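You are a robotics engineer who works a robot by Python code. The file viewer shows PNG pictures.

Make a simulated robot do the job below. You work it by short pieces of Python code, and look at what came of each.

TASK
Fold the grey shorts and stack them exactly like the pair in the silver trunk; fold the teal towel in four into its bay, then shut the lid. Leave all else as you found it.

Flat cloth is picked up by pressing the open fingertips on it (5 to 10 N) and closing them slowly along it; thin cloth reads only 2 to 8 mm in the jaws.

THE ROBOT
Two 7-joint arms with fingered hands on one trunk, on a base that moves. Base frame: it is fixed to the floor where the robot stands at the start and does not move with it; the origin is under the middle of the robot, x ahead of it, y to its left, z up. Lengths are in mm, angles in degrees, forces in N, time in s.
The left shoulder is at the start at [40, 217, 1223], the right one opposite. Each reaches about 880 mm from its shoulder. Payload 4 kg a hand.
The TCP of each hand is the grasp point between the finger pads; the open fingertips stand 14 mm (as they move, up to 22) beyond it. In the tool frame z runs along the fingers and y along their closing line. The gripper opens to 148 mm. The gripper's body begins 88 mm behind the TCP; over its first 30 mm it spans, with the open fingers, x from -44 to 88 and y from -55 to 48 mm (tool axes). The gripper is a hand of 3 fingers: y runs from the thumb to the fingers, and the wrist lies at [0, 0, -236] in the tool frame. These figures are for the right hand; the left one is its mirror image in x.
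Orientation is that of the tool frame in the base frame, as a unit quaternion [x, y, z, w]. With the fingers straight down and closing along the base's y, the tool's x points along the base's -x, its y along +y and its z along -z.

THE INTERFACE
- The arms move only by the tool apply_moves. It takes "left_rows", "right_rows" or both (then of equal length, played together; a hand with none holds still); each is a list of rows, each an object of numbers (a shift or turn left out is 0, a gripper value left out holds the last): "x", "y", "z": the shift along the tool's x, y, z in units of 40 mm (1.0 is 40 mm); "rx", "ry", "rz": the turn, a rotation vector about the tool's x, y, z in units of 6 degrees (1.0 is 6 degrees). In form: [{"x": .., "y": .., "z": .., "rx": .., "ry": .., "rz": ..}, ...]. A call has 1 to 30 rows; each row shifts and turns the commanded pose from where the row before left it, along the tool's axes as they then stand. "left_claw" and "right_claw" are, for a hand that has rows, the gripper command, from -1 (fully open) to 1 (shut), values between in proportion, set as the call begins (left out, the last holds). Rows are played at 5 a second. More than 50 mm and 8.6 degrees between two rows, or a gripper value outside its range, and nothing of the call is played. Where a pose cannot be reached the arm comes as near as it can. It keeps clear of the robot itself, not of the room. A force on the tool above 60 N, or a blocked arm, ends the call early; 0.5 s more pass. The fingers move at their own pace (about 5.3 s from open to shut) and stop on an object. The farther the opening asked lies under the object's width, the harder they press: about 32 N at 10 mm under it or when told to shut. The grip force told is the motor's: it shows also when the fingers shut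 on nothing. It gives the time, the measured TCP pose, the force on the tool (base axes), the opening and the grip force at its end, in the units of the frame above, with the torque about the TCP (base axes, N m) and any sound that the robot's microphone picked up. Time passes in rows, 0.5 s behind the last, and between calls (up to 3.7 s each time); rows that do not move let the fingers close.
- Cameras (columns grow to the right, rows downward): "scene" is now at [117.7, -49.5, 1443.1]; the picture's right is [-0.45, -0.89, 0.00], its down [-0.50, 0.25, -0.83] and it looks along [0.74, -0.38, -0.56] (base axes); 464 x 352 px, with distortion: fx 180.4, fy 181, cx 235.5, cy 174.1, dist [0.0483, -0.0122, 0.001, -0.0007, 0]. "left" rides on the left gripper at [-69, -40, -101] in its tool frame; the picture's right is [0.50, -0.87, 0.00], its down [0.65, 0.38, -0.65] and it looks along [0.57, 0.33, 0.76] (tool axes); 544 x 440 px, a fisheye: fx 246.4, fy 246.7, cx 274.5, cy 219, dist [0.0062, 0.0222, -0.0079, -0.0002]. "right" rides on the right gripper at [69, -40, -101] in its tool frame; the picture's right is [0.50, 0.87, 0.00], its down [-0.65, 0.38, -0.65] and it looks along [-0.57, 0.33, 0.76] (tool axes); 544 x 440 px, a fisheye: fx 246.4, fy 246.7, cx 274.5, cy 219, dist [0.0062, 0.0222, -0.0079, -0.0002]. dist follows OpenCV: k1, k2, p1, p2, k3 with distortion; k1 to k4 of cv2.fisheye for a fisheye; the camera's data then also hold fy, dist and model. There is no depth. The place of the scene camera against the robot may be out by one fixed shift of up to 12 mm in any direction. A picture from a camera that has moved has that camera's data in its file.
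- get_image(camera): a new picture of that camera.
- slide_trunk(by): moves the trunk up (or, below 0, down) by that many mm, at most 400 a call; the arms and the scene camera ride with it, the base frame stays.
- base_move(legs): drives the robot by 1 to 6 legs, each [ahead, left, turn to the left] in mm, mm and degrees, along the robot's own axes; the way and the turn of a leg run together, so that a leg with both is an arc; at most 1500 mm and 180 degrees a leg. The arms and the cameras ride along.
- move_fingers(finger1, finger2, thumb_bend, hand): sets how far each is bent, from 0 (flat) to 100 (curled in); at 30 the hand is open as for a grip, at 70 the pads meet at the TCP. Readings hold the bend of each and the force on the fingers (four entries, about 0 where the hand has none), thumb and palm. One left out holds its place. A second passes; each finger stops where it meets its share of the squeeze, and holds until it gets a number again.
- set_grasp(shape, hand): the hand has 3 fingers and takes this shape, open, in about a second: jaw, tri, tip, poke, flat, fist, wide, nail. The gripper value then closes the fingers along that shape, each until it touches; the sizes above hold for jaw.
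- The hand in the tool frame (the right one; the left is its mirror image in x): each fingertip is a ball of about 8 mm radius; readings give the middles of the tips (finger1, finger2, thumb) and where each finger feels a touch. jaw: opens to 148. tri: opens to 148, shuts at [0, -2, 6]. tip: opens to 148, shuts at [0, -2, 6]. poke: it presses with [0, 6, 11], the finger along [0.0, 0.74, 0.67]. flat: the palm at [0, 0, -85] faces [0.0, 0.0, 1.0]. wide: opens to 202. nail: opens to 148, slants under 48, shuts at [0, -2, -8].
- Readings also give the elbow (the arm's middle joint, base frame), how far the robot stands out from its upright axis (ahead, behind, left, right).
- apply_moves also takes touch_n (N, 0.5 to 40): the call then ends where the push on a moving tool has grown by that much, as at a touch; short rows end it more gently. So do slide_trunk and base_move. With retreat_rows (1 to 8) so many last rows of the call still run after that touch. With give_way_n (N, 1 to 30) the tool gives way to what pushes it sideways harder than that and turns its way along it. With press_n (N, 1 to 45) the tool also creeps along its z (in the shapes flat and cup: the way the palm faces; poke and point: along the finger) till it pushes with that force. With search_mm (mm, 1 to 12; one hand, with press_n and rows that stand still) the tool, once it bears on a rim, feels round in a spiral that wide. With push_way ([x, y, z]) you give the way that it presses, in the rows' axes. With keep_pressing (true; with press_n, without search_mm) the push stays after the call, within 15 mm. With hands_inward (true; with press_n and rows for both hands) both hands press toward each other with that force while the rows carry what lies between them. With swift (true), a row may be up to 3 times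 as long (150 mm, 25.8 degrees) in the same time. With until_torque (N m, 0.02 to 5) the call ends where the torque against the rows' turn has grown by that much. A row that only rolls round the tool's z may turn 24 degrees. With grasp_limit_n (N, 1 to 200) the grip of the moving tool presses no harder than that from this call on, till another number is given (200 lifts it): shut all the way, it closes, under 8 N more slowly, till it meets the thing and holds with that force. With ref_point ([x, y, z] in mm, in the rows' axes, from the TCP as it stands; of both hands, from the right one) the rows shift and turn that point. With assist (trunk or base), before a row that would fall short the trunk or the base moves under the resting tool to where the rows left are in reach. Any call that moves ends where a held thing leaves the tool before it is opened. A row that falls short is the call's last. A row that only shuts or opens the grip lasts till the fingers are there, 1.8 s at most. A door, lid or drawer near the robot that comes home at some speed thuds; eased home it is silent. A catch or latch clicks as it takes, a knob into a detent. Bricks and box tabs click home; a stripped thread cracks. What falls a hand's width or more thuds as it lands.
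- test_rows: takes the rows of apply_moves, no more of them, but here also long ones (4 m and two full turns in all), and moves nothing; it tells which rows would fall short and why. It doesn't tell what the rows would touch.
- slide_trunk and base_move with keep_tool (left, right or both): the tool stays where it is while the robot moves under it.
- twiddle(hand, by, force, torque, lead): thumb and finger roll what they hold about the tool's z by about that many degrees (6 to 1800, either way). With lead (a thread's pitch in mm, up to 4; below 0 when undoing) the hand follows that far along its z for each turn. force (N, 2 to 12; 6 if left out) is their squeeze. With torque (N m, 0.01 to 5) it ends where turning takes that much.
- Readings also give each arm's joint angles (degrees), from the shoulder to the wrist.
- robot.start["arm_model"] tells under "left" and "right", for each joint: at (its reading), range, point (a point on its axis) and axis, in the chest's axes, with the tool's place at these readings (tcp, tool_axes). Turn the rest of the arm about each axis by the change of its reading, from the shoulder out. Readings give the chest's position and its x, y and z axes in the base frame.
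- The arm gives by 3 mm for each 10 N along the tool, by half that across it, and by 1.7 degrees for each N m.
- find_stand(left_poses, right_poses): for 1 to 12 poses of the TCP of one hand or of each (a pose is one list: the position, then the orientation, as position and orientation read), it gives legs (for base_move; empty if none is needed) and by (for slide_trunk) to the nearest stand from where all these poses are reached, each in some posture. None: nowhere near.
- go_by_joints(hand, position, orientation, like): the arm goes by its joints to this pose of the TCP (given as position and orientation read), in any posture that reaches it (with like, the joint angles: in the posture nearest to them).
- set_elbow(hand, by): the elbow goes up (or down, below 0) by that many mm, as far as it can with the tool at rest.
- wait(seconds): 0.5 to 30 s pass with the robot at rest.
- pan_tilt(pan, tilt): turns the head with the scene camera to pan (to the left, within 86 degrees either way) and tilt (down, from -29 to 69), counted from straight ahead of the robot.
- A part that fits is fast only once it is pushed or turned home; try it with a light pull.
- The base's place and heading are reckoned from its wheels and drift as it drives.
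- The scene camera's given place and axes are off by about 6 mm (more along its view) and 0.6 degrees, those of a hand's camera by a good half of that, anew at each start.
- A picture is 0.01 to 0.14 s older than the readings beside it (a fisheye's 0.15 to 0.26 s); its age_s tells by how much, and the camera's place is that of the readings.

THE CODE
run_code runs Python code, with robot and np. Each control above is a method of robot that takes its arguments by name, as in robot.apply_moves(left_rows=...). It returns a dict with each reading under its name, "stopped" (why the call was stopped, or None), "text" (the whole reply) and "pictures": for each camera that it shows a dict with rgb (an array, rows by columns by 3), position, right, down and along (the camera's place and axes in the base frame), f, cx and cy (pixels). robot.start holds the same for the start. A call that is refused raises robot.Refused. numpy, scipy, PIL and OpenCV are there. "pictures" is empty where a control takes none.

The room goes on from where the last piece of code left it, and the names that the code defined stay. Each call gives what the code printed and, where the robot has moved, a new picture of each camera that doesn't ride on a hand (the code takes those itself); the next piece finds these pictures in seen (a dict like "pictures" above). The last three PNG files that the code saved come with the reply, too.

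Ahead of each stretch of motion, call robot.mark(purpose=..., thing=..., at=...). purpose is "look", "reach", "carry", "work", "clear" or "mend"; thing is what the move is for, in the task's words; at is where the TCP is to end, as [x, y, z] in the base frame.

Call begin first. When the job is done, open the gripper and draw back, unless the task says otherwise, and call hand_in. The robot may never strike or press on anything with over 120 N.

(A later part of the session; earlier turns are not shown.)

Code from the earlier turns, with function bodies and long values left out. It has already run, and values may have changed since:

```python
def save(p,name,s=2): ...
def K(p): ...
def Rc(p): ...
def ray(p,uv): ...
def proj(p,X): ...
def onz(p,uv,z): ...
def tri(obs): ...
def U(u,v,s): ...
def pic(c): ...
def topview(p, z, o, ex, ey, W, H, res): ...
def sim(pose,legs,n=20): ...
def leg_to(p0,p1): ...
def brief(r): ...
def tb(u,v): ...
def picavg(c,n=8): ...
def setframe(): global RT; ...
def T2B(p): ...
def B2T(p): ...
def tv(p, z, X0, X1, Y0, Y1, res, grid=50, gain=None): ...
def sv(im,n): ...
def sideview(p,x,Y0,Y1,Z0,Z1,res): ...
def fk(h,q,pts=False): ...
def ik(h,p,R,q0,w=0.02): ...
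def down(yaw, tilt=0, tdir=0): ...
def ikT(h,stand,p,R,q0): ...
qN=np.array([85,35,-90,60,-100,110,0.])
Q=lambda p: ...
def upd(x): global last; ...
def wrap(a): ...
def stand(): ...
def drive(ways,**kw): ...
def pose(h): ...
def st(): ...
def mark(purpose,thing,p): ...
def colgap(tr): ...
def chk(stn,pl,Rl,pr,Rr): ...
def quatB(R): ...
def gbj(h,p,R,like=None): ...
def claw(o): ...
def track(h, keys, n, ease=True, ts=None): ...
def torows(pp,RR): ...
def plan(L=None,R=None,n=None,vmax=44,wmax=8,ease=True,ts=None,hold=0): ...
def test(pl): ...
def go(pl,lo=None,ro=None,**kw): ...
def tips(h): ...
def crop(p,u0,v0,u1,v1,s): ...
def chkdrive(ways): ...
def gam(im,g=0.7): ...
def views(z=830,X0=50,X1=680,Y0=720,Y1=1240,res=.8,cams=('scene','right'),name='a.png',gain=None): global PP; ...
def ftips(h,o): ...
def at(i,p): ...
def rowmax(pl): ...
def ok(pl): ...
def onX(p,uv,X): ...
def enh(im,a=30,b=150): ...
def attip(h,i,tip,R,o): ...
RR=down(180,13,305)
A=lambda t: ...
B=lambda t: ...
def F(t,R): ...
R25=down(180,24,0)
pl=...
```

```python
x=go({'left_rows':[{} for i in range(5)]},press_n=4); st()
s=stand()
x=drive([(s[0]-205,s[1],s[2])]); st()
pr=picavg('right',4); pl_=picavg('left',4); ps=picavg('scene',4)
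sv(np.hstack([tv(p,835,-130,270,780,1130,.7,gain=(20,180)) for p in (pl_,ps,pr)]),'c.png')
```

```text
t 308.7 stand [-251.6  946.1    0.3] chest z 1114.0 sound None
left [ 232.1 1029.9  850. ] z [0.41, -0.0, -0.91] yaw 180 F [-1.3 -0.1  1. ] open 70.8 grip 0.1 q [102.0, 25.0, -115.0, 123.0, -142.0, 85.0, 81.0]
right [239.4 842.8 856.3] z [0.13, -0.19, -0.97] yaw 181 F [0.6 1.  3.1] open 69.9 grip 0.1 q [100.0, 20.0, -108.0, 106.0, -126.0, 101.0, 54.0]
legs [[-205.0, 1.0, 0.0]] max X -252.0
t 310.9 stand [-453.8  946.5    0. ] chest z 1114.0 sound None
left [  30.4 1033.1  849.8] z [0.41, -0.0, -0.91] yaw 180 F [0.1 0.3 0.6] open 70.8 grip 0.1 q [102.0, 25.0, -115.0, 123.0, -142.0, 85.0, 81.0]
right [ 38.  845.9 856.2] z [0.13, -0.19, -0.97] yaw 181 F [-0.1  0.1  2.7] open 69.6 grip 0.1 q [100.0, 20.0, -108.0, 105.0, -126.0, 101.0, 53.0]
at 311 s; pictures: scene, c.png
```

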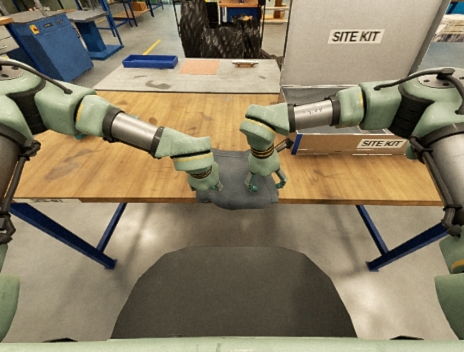

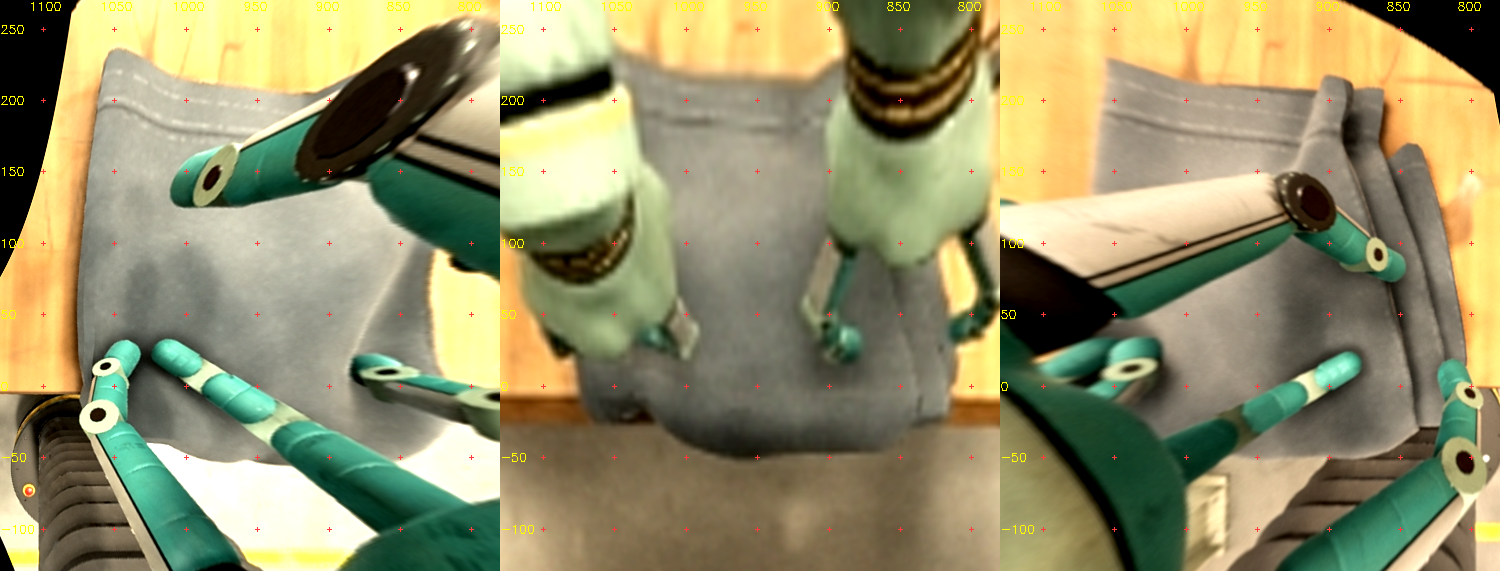

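```python
pL0,RL0=pose('left'); pR0,RR0=pose('right')
pl=plan(L=[(pL0+[-13,0,0],None),(pL0+[-16,0,25],None),(pL0+[-16,2,55],down(180,27,0))],R=[(pR0+[-9,0,0],None),(pR0+[-12,0,25],None),(pR0+[-22,8,50],down(180,14,-20))],vmax=12)
if ok(pl):
    mark('reach','grey shorts',(-80,1035,800))
    go(pl)
    s=stand(); drive([(s[0]-180,s[1],s[2])]); 
    upd(robot.move_fingers(finger1=66,finger2=66,thumb_bend=34,hand='right'))
    st()
    pr=picavg('right',4); pl_=picavg('left',4); ps=picavg('scene',6)
    sv(np.hstack([tv(p,825,-130,270,780,1130,.7,gain=(20,180)) for p in (pl_,ps,pr)]),'c.png')
    save(ps,'s.png',2)
```

```text
rows {'left_rows': 10, 'right_rows': 10} {'left_rows': (np.float64(11.2), np.float64(0.8)), 'right_rows': (np.float64(11.8), np.float64(1.9))} 
legs [[-180.0, 0.0, 0.0]] max X -454.0
t 316.7 stand [-623.3  944.6   -0.1] chest z 1114.0 sound None
left [-159.5 1033.8  904.9] z [0.45, -0.01, -0.89] yaw 180 F [-0.2 -0.1 -0.7] open 70.8 grip 0.1 q [109.0, 26.0, -112.0, 129.0, -139.0, 90.0, 81.0]
right [-158.4  852.8  906.4] z [0.22, -0.08, -0.97] yaw 180 F [0.3 0.1 0.5] open 69.0 grip 0.0 q [103.0, 25.0, -102.0, 117.0, -127.0, 101.0, 60.0]
at 317 s; pictures: scene, c.png, s.png
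```

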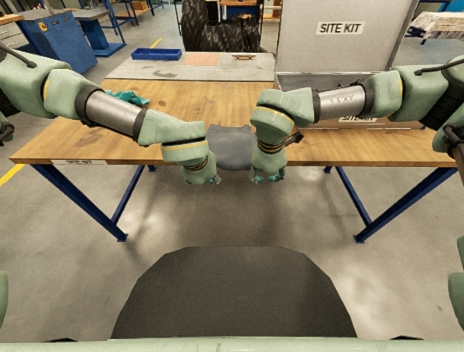

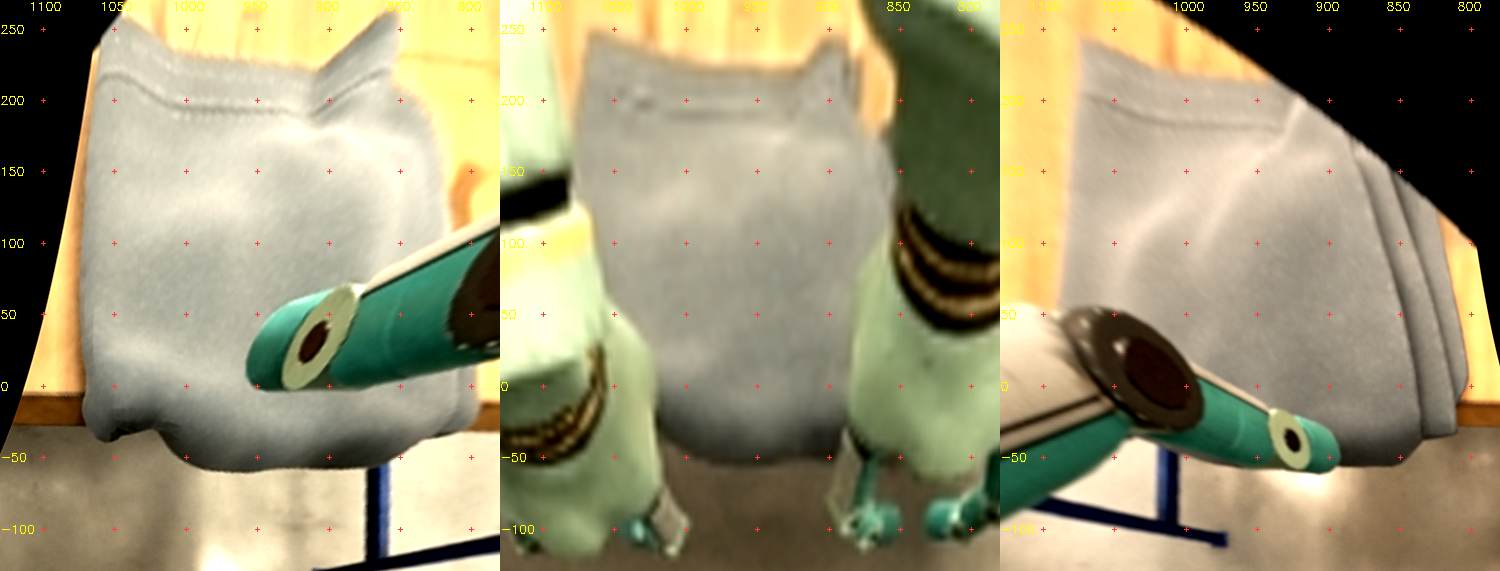

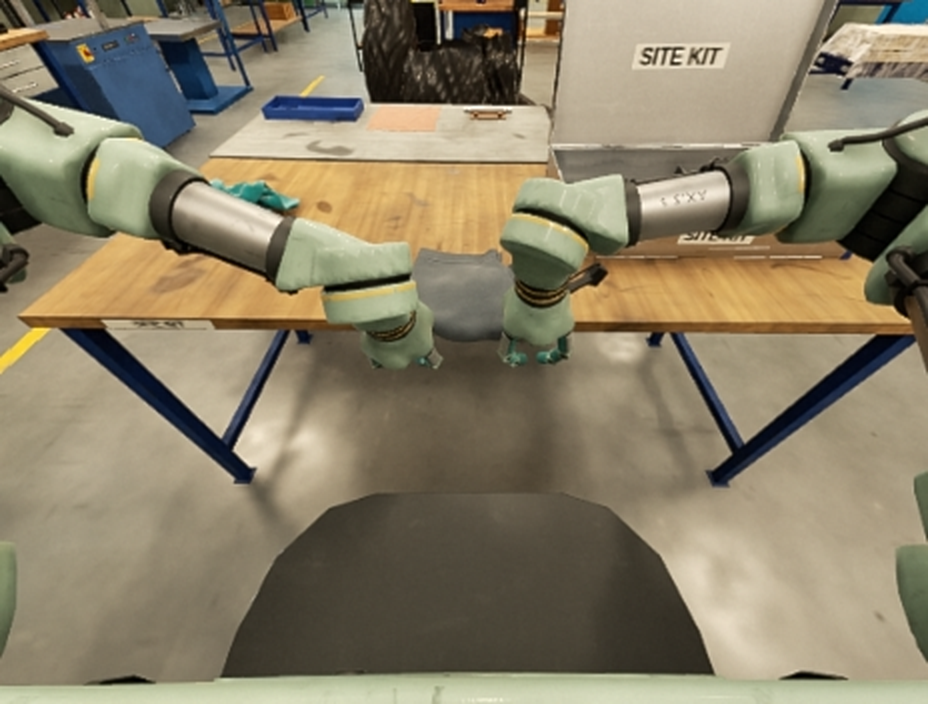

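```python
R38=down(180,38,0); R41=down(180,41,0)
YL,YR=1029,864
def both(keys): return dict(L=[F((x,YL,z),R) for x,z,R in keys],R=[F((x,YR,z),R) for x,z,R in keys])
pl=plan(**both([(-115,830,down(180,31,0)),(-75,798,down(180,36,0)),(-20,799,R41)]),vmax=22)
if ok(pl):
    mark('reach','grey shorts',F((-20,YL,799),R41)[0])
    upd(robot.move_fingers(thumb_bend=20,hand='left')); upd(robot.move_fingers(thumb_bend=20,hand='right'))
    x=go(pl,touch_n=6); st(); print(tips('left').round(),tips('right').round())
    pr=picavg('right',4); pl_=picavg('left',4)
    save(pr,'r.png',2); save(pl_,'l.png',2)
```

```text
rows {'left_rows': 13, 'right_rows': 13} {'left_rows': (np.float64(19.9), np.float64(1.8)), 'right_rows': (np.float64(20.9), np.float64(3.8))} 
t 327.1 stand [-623.3  944.6   -0.1] chest z 1113.4 sound None
left [ -18.7 1028.7  808.3] z [0.65, 0.0, -0.76] yaw 180 F [-0.7  0.  -0.1] open 90.5 grip 0.0 q [94.0, 21.0, -119.0, 105.0, -162.0, 78.0, 83.0]
right [-18.2 863.8 808. ] z [0.65, -0.0, -0.76] yaw 180 F [ 0.4 -0.4  1.2] open 91.1 grip 0.2 q [90.0, 22.0, -114.0, 104.0, -164.0, 82.0, 77.0]
[[ -20. 1041.  799.]
 [ -20. 1016.  799.]
 [  54. 1028.  872.]] [[-20. 851. 799.]
 [-20. 877. 798.]
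 [ 54. 864. 873.]]
at 327 s; pictures: scene, r.png, l.png
```

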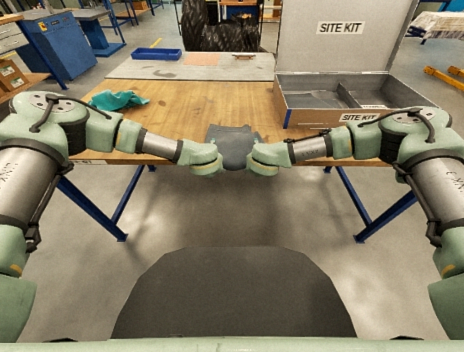

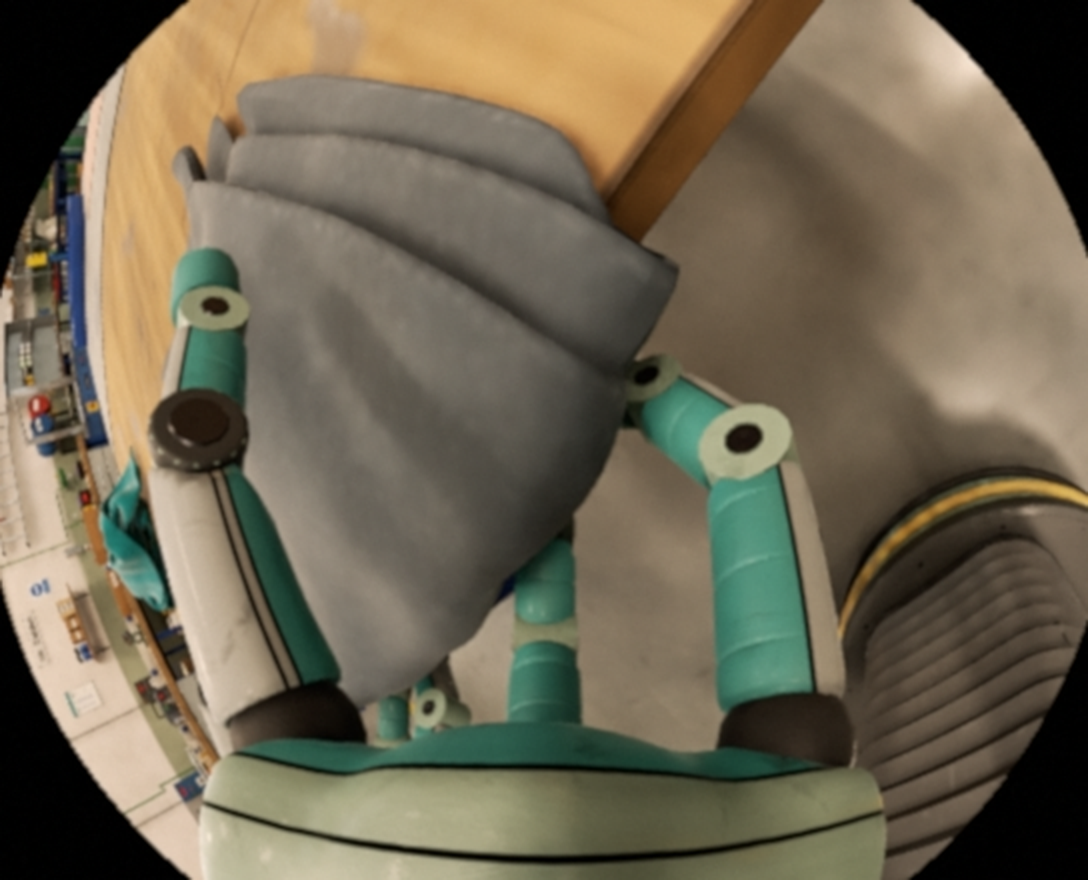

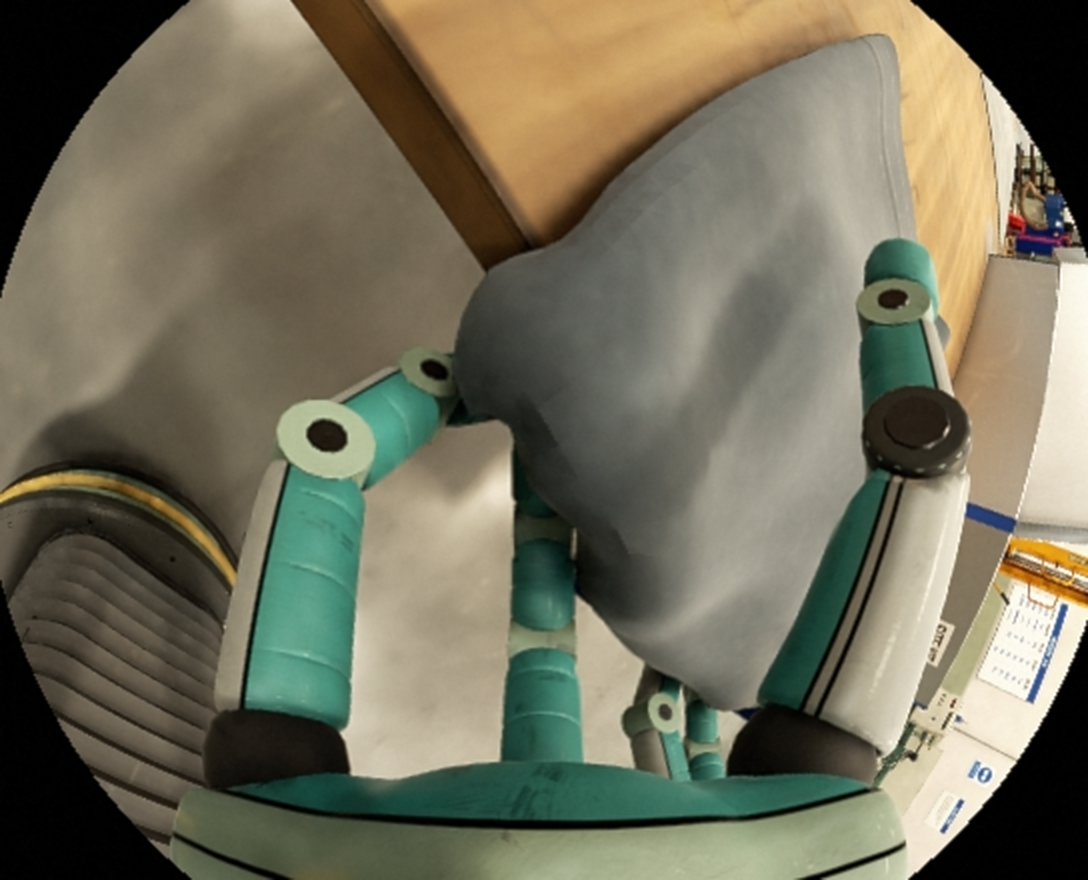

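```python
for p,uvs in ((pl_,[(378,0),(455,120),(533,243)]),(pr,[(755,0),(680,105),(608,205)])):
    print([B2T(onz(p,U(u,v,2),820)).round() for u,v in uvs])
```

```text
[array([   1., 1131.,  820.]), array([  -1., 1100.,  820.]), array([  -2., 1069.,  820.])]
[array([ -6., 758., 820.]), array([ -6., 785., 820.]), array([ -6., 810., 820.])]
at 327 s; pictures: none, as the robot has not moved
```

```python
pl=plan(**both([(-16,808,R41),(-14,830,R41),(-5,852,R41),(4,876,R41)]),vmax=14)
if ok(pl):
    mark('reach','grey shorts',F((4,YL,876),R41)[0])
    x=go(pl); st(); print(tips('left').round(),tips('right').round())
    pr=picavg('right',4); pl_=picavg('left',4)
    save(pr,'r.png',2); save(pl_,'l.png',2)
```

```text
rows {'left_rows': 8, 'right_rows': 8} {'left_rows': (np.float64(13.1), np.float64(0.3)), 'right_rows': (np.float64(13.1), np.float64(0.2))} 
t 329.1 stand [-623.3  944.6   -0.1] chest z 1114.5 sound None
left [   6.1 1029.6  885.4] z [0.66, -0.0, -0.75] yaw 180 F [-0.3 -0.5 -1.3] open 90.8 grip 0.1 q [101.0, 22.0, -116.0, 103.0, -151.0, 76.0, 76.0]
right [  5.9 863.9 885.8] z [0.66, 0.0, -0.75] yaw 180 F [ 0.6 -0.3  0.9] open 91.9 grip 0.0 q [98.0, 23.0, -110.0, 103.0, -154.0, 81.0, 70.0]
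[[   5. 1043.  876.]
 [   5. 1017.  876.]
 [  78. 1030.  950.]] [[  4. 850. 876.]
 [  4. 877. 876.]
 [ 78. 864. 952.]]
at 329 s; pictures: scene, r.png, l.png
```

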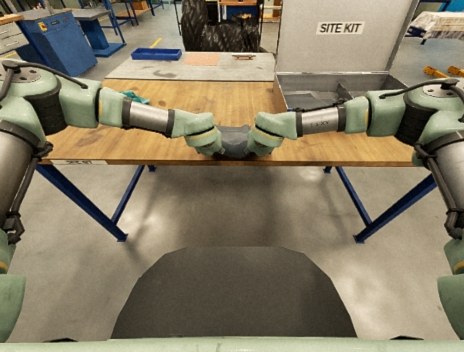

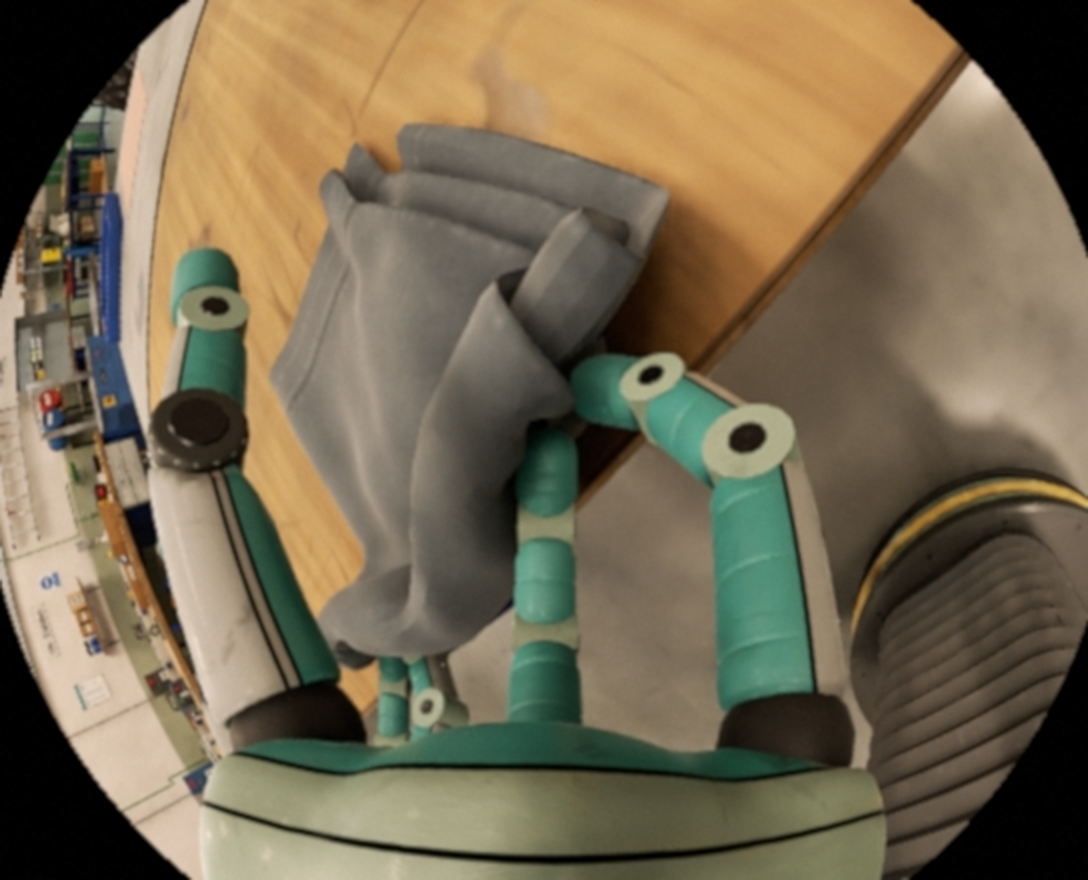

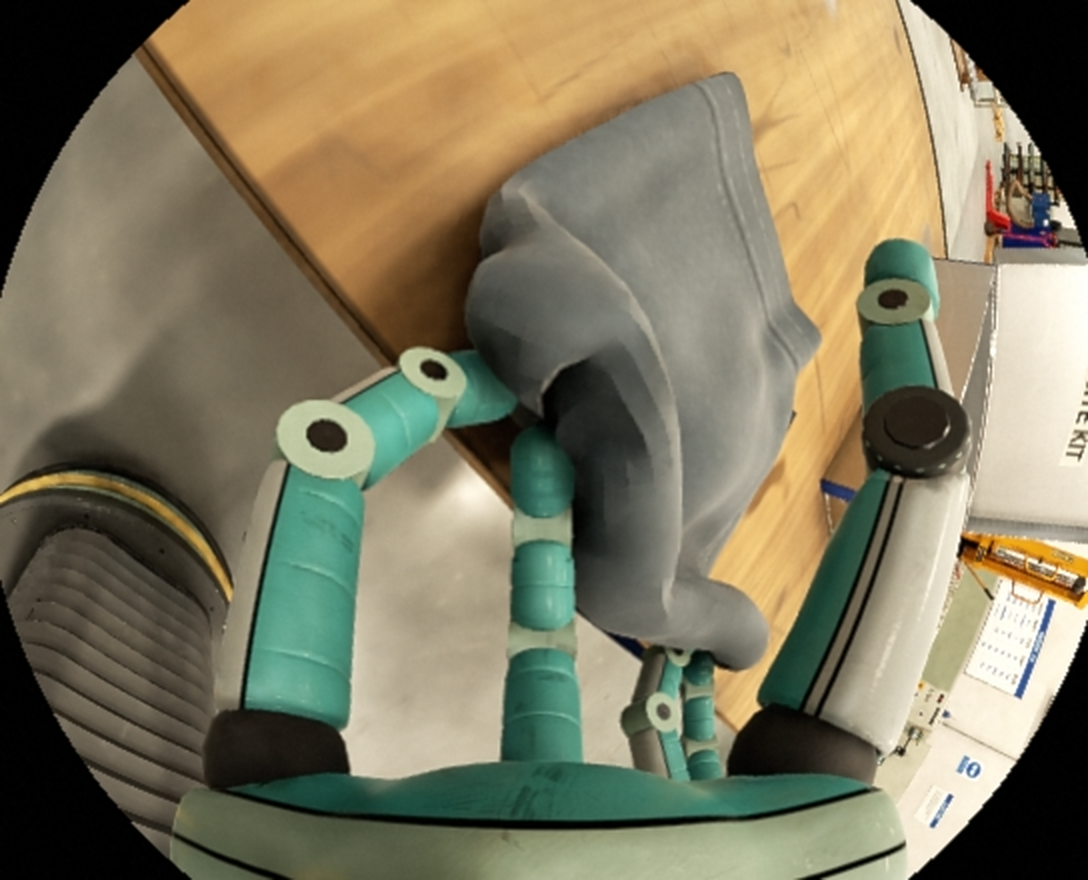

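```python
for X in (10,20,30,40,50):
    print(X,[onX(pl_,U(u,v,2),X)[1:].round().tolist() for u,v in [(560,235),(620,290),(660,370),(678,470),(678,570)]],'|',[onX(pr,U(u,v,2),X)[1:].round().tolist() for u,v in [(495,285),(460,345),(428,415),(412,500),(410,590)]])
sv(enh(crop(pr,170,60,380,350,4),30,190),'a.png'); sv(enh(crop(pl_,200,60,410,350,4),20,170),'b.png')
```

```text
10 [[1077.0, 927.0], [1067.0, 933.0], [1050.0, 933.0], [1018.0, 923.0], [942.0, 890.0]] | [[824.0, 930.0], [836.0, 930.0], [854.0, 929.0], [887.0, 919.0], [970.0, 887.0]]
20 [[1072.0, 912.0], [1059.0, 920.0], [1039.0, 919.0], [999.0, 906.0], [904.0, 866.0]] | [[832.0, 915.0], [847.0, 916.0], [868.0, 915.0], [910.0, 902.0], [1014.0, 863.0]]
30 [[1067.0, 897.0], [1052.0, 906.0], [1027.0, 906.0], [979.0, 890.0], [865.0, 842.0]] | [[839.0, 901.0], [857.0, 902.0], [883.0, 900.0], [933.0, 886.0], [1057.0, 838.0]]
40 [[1062.0, 882.0], [1044.0, 893.0], [1015.0, 892.0], [960.0, 874.0], [827.0, 818.0]] | [[847.0, 887.0], [868.0, 888.0], [898.0, 886.0], [956.0, 869.0], [1101.0, 813.0]]
50 [[1057.0, 867.0], [1036.0, 880.0], [1004.0, 879.0], [940.0, 858.0], [789.0, 794.0]] | [[854.0, 873.0], [878.0, 874.0], [913.0, 872.0], [979.0, 852.0], [1144.0, 788.0]]
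at 329 s; pictures: a.png, b.png
```

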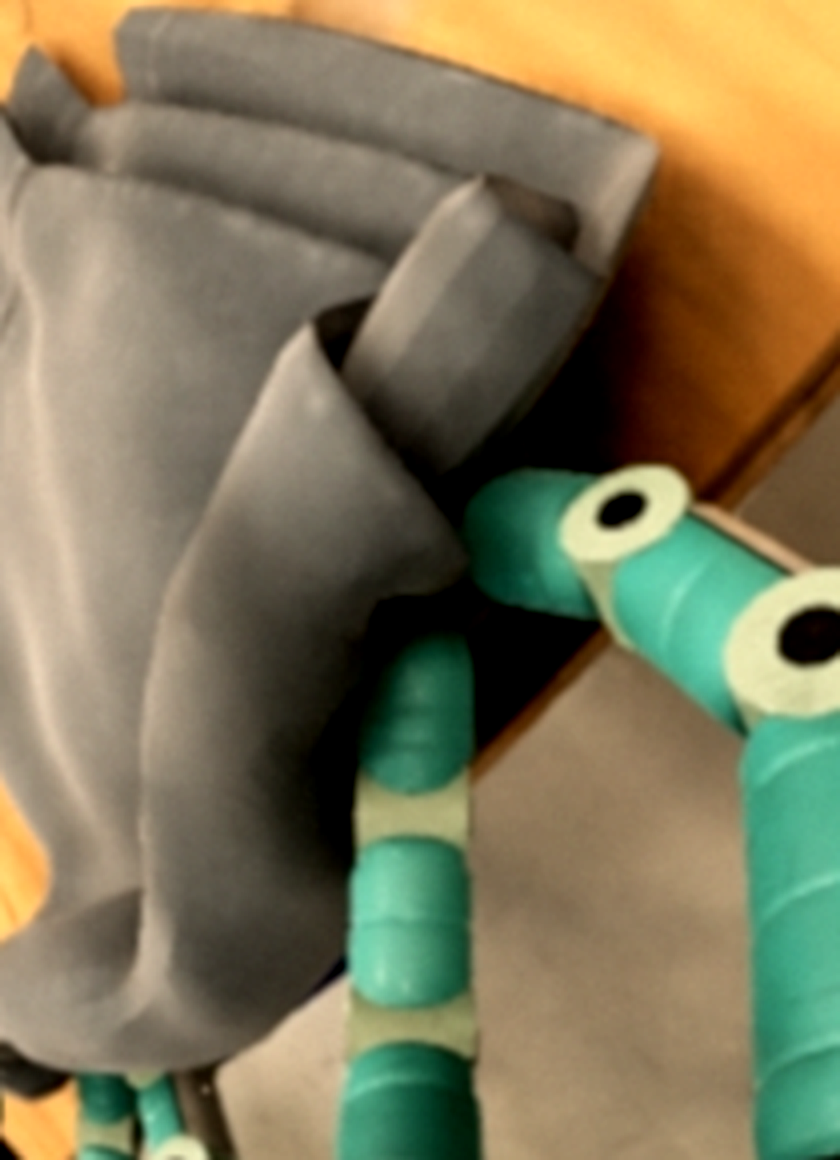

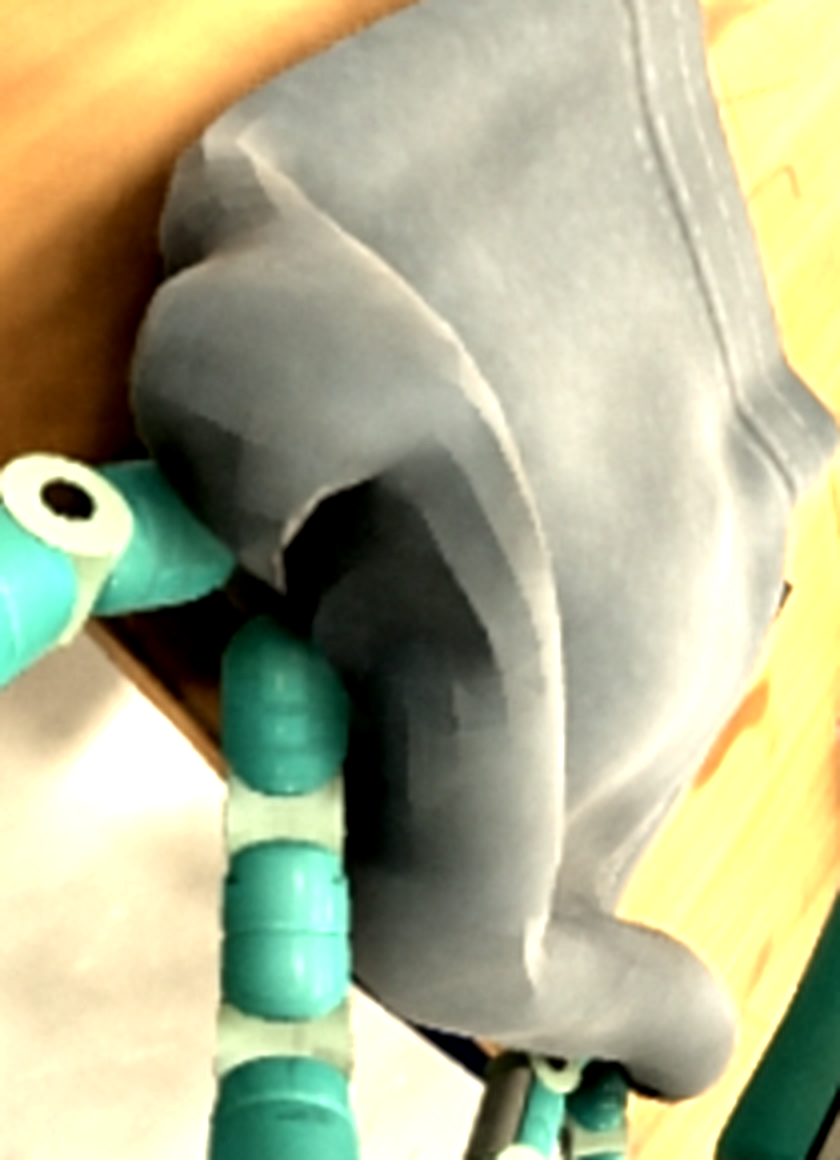

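```python
pl=plan(**both([(-4,868,down(180,33,0)),(-2,853,down(180,22,0)),(12,851,down(180,16,0))]),n=8)
if ok(pl):
    mark('reach','grey shorts',F((12,YL,851),down(180,16,0))[0])
    x=go(pl); st(); print(tips('left').round(),tips('right').round())
    pr=picavg('right',4); pl_=picavg('left',4)
    sv(enh(crop(pr,100,60,380,350,4),30,190),'a.png'); sv(enh(crop(pl_,180,60,460,350,4),20,170),'b.png')
```

```text
rows {'left_rows': 8, 'right_rows': 8} {'left_rows': (np.float64(7.4), np.float64(4.0)), 'right_rows': (np.float64(7.4), np.float64(4.0))} 
t 331.1 stand [-623.3  944.6   -0.1] chest z 1114.5 sound None
left [  17.3 1029.   859. ] z [0.27, 0.01, -0.96] yaw 180 F [-1.3  0.2 -0.1] open 90.8 grip 0.1 q [99.0, 16.0, -111.0, 75.0, -114.0, 78.0, 39.0]
right [ 17.6 864.  859.6] z [0.28, 0.0, -0.96] yaw 180 F [-0.6  0.2  1.8] open 91.9 grip 0.1 q [96.0, 17.0, -106.0, 76.0, -119.0, 82.0, 37.0]
[[  12. 1042.  851.]
 [  12. 1016.  851.]
 [ 110. 1029.  886.]] [[ 12. 850. 852.]
 [ 12. 877. 852.]
 [111. 864. 889.]]
at 331 s; pictures: scene, a.png, b.png
```

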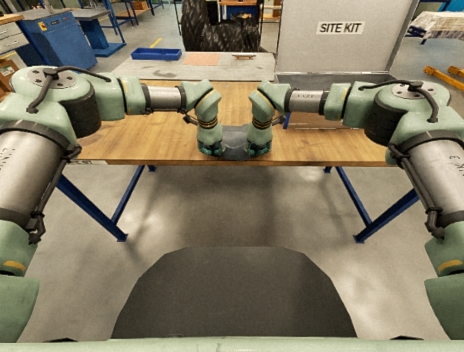

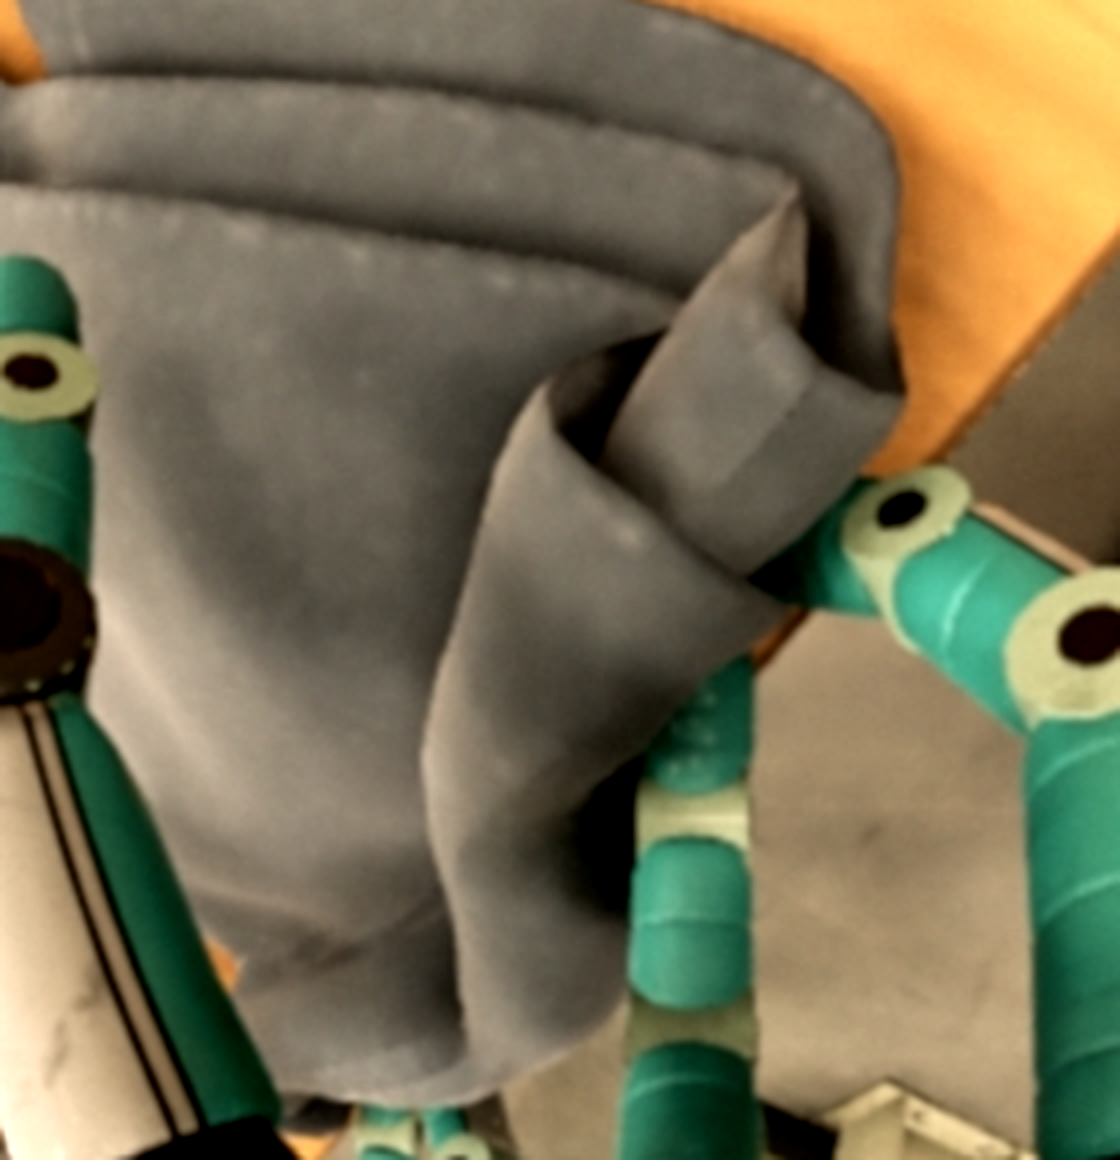

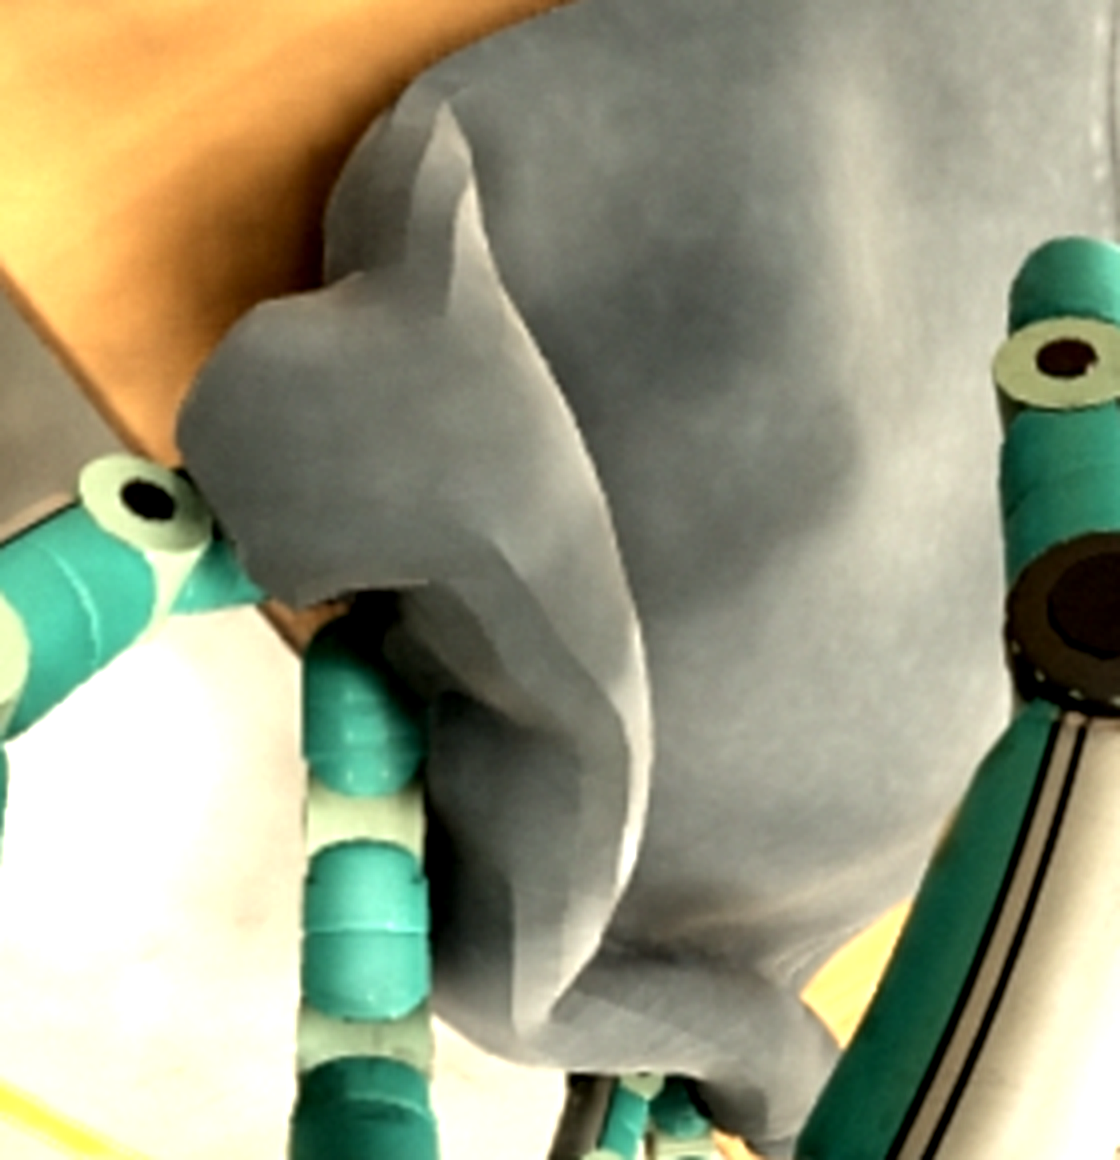

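```python
x=upd(robot.move_fingers(thumb_bend=70,hand='left')); print(x['left_bend'])
x=upd(robot.move_fingers(thumb_bend=70,hand='right')); print(x['left_bend'],x['right_bend'])
x=go({'left_rows':[{} for i in range(3)],'right_rows':[{} for i in range(3)]}); print(x['left_bend'],x['right_bend'],x['left_opening'],x['right_opening'],x['left_finger forces'],x['right_finger forces'])
pr=picavg('right',4); pl_=picavg('left',4)
sv(enh(crop(pr,100,60,380,350,4),30,190),'a.png'); sv(enh(crop(pl_,180,60,460,350,4),20,170),'b.png')
```

```text
[65.0, 65.0, 69.0]
[65.0, 65.0, 69.0] [65.0, 65.0, 69.0]
[65.0, 65.0, 69.0] [65.0, 65.0, 70.0] 11.9 11.0 [0.1, 0.0, 0.0, 0.1, 0.1, 0.0] [0.0, 0.0, 0.1, 0.0, 0.0, 0.1]
at 334 s; pictures: scene, a.png, b.png
```

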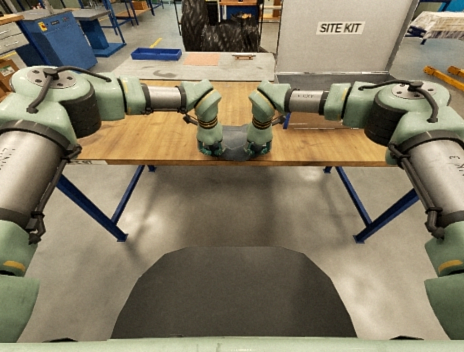

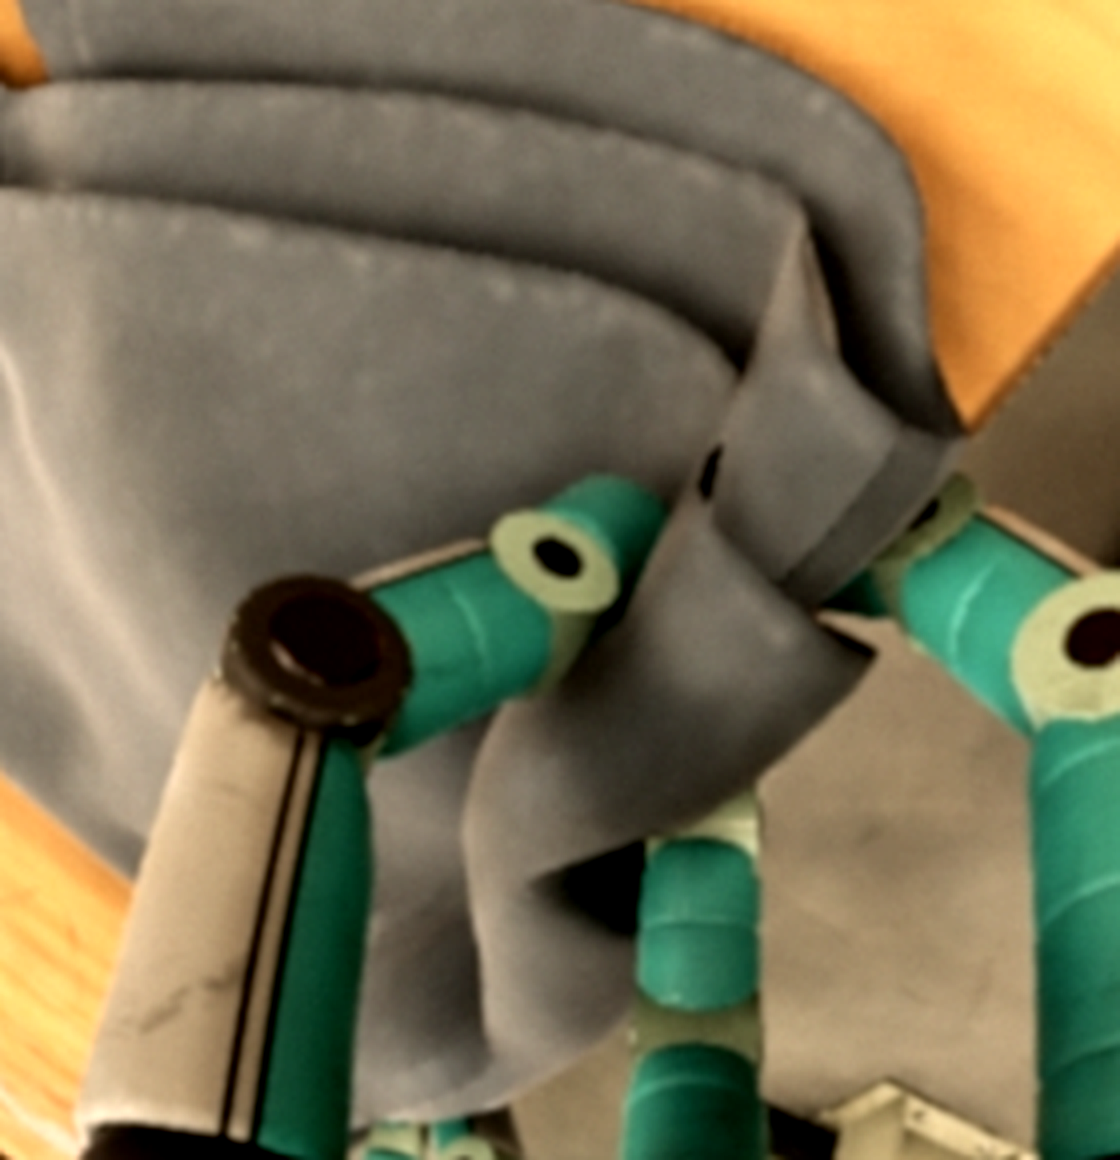

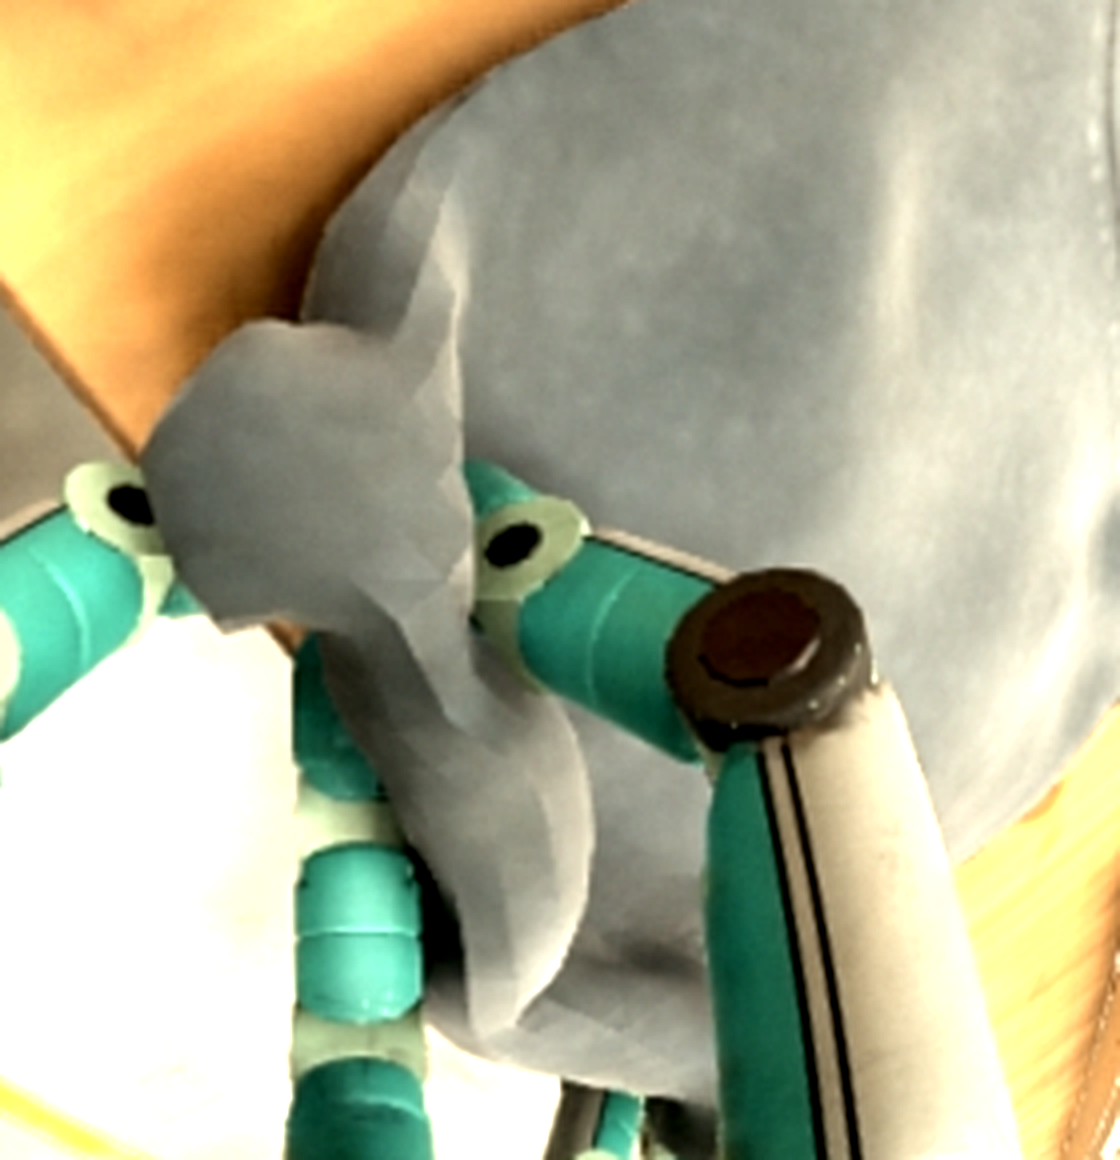

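```python
mark('carry','grey shorts',(40,YL,1180))
x=go({'left_rows':[{} for i in range(4)],'right_rows':[{} for i in range(4)]},lo=0,ro=0); print(x['left_bend'],x['right_bend'],x['left_opening'],x['right_opening'],x['left_finger_force'],x['right_finger_force'])
pl=plan(L=[((28,YL+1,930),down(180,20,0)),((50,YL+2,1050),down(180,26,0)),((45,YL+2,1180),down(180,30,0))],R=[((28,YR-1,930),down(180,20,0)),((50,YR-2,1050),down(180,26,0)),((45,YR-2,1180),down(180,30,0))],vmax=36)
if ok(pl):
    x=go(pl); st()
    pr=picavg('right',4); pl_=picavg('left',4); ps=picavg('scene',6)
    save(pr,'r.png',2); save(pl_,'l.png',2); sv(gam(enh(crop(ps,170,10,300,150,8),0,170),.7),'a.png')
```

```text
[70.0, 69.0, 69.0] [69.0, 70.0, 69.0] 4.1 5.8 32.0 32.5
rows {'left_rows': 12, 'right_rows': 12} {'left_rows': (np.float64(34.3), np.float64(1.7)), 'right_rows': (np.float64(34.3), np.float64(1.7))} 
t 339.8 stand [-623.3  944.6   -0.1] chest z 1114.5 sound None
left [  45.2 1033.3 1179.8] z [0.5, -0.01, -0.87] yaw 180 F [-0.2 -0.3 -1.7] open 4.1 grip 31.9 q [126.0, 12.0, -107.0, 60.0, -106.0, 95.0, 18.0]
right [  46.1  862.8 1179.8] z [0.5, 0.0, -0.87] yaw 180 F [ 0.3 -0.1 -0.2] open 5.8 grip 31.9 q [124.0, 12.0, -102.0, 60.0, -111.0, 98.0, 16.0]
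at 341 s; pictures: scene, r.png, l.png, a.png
```

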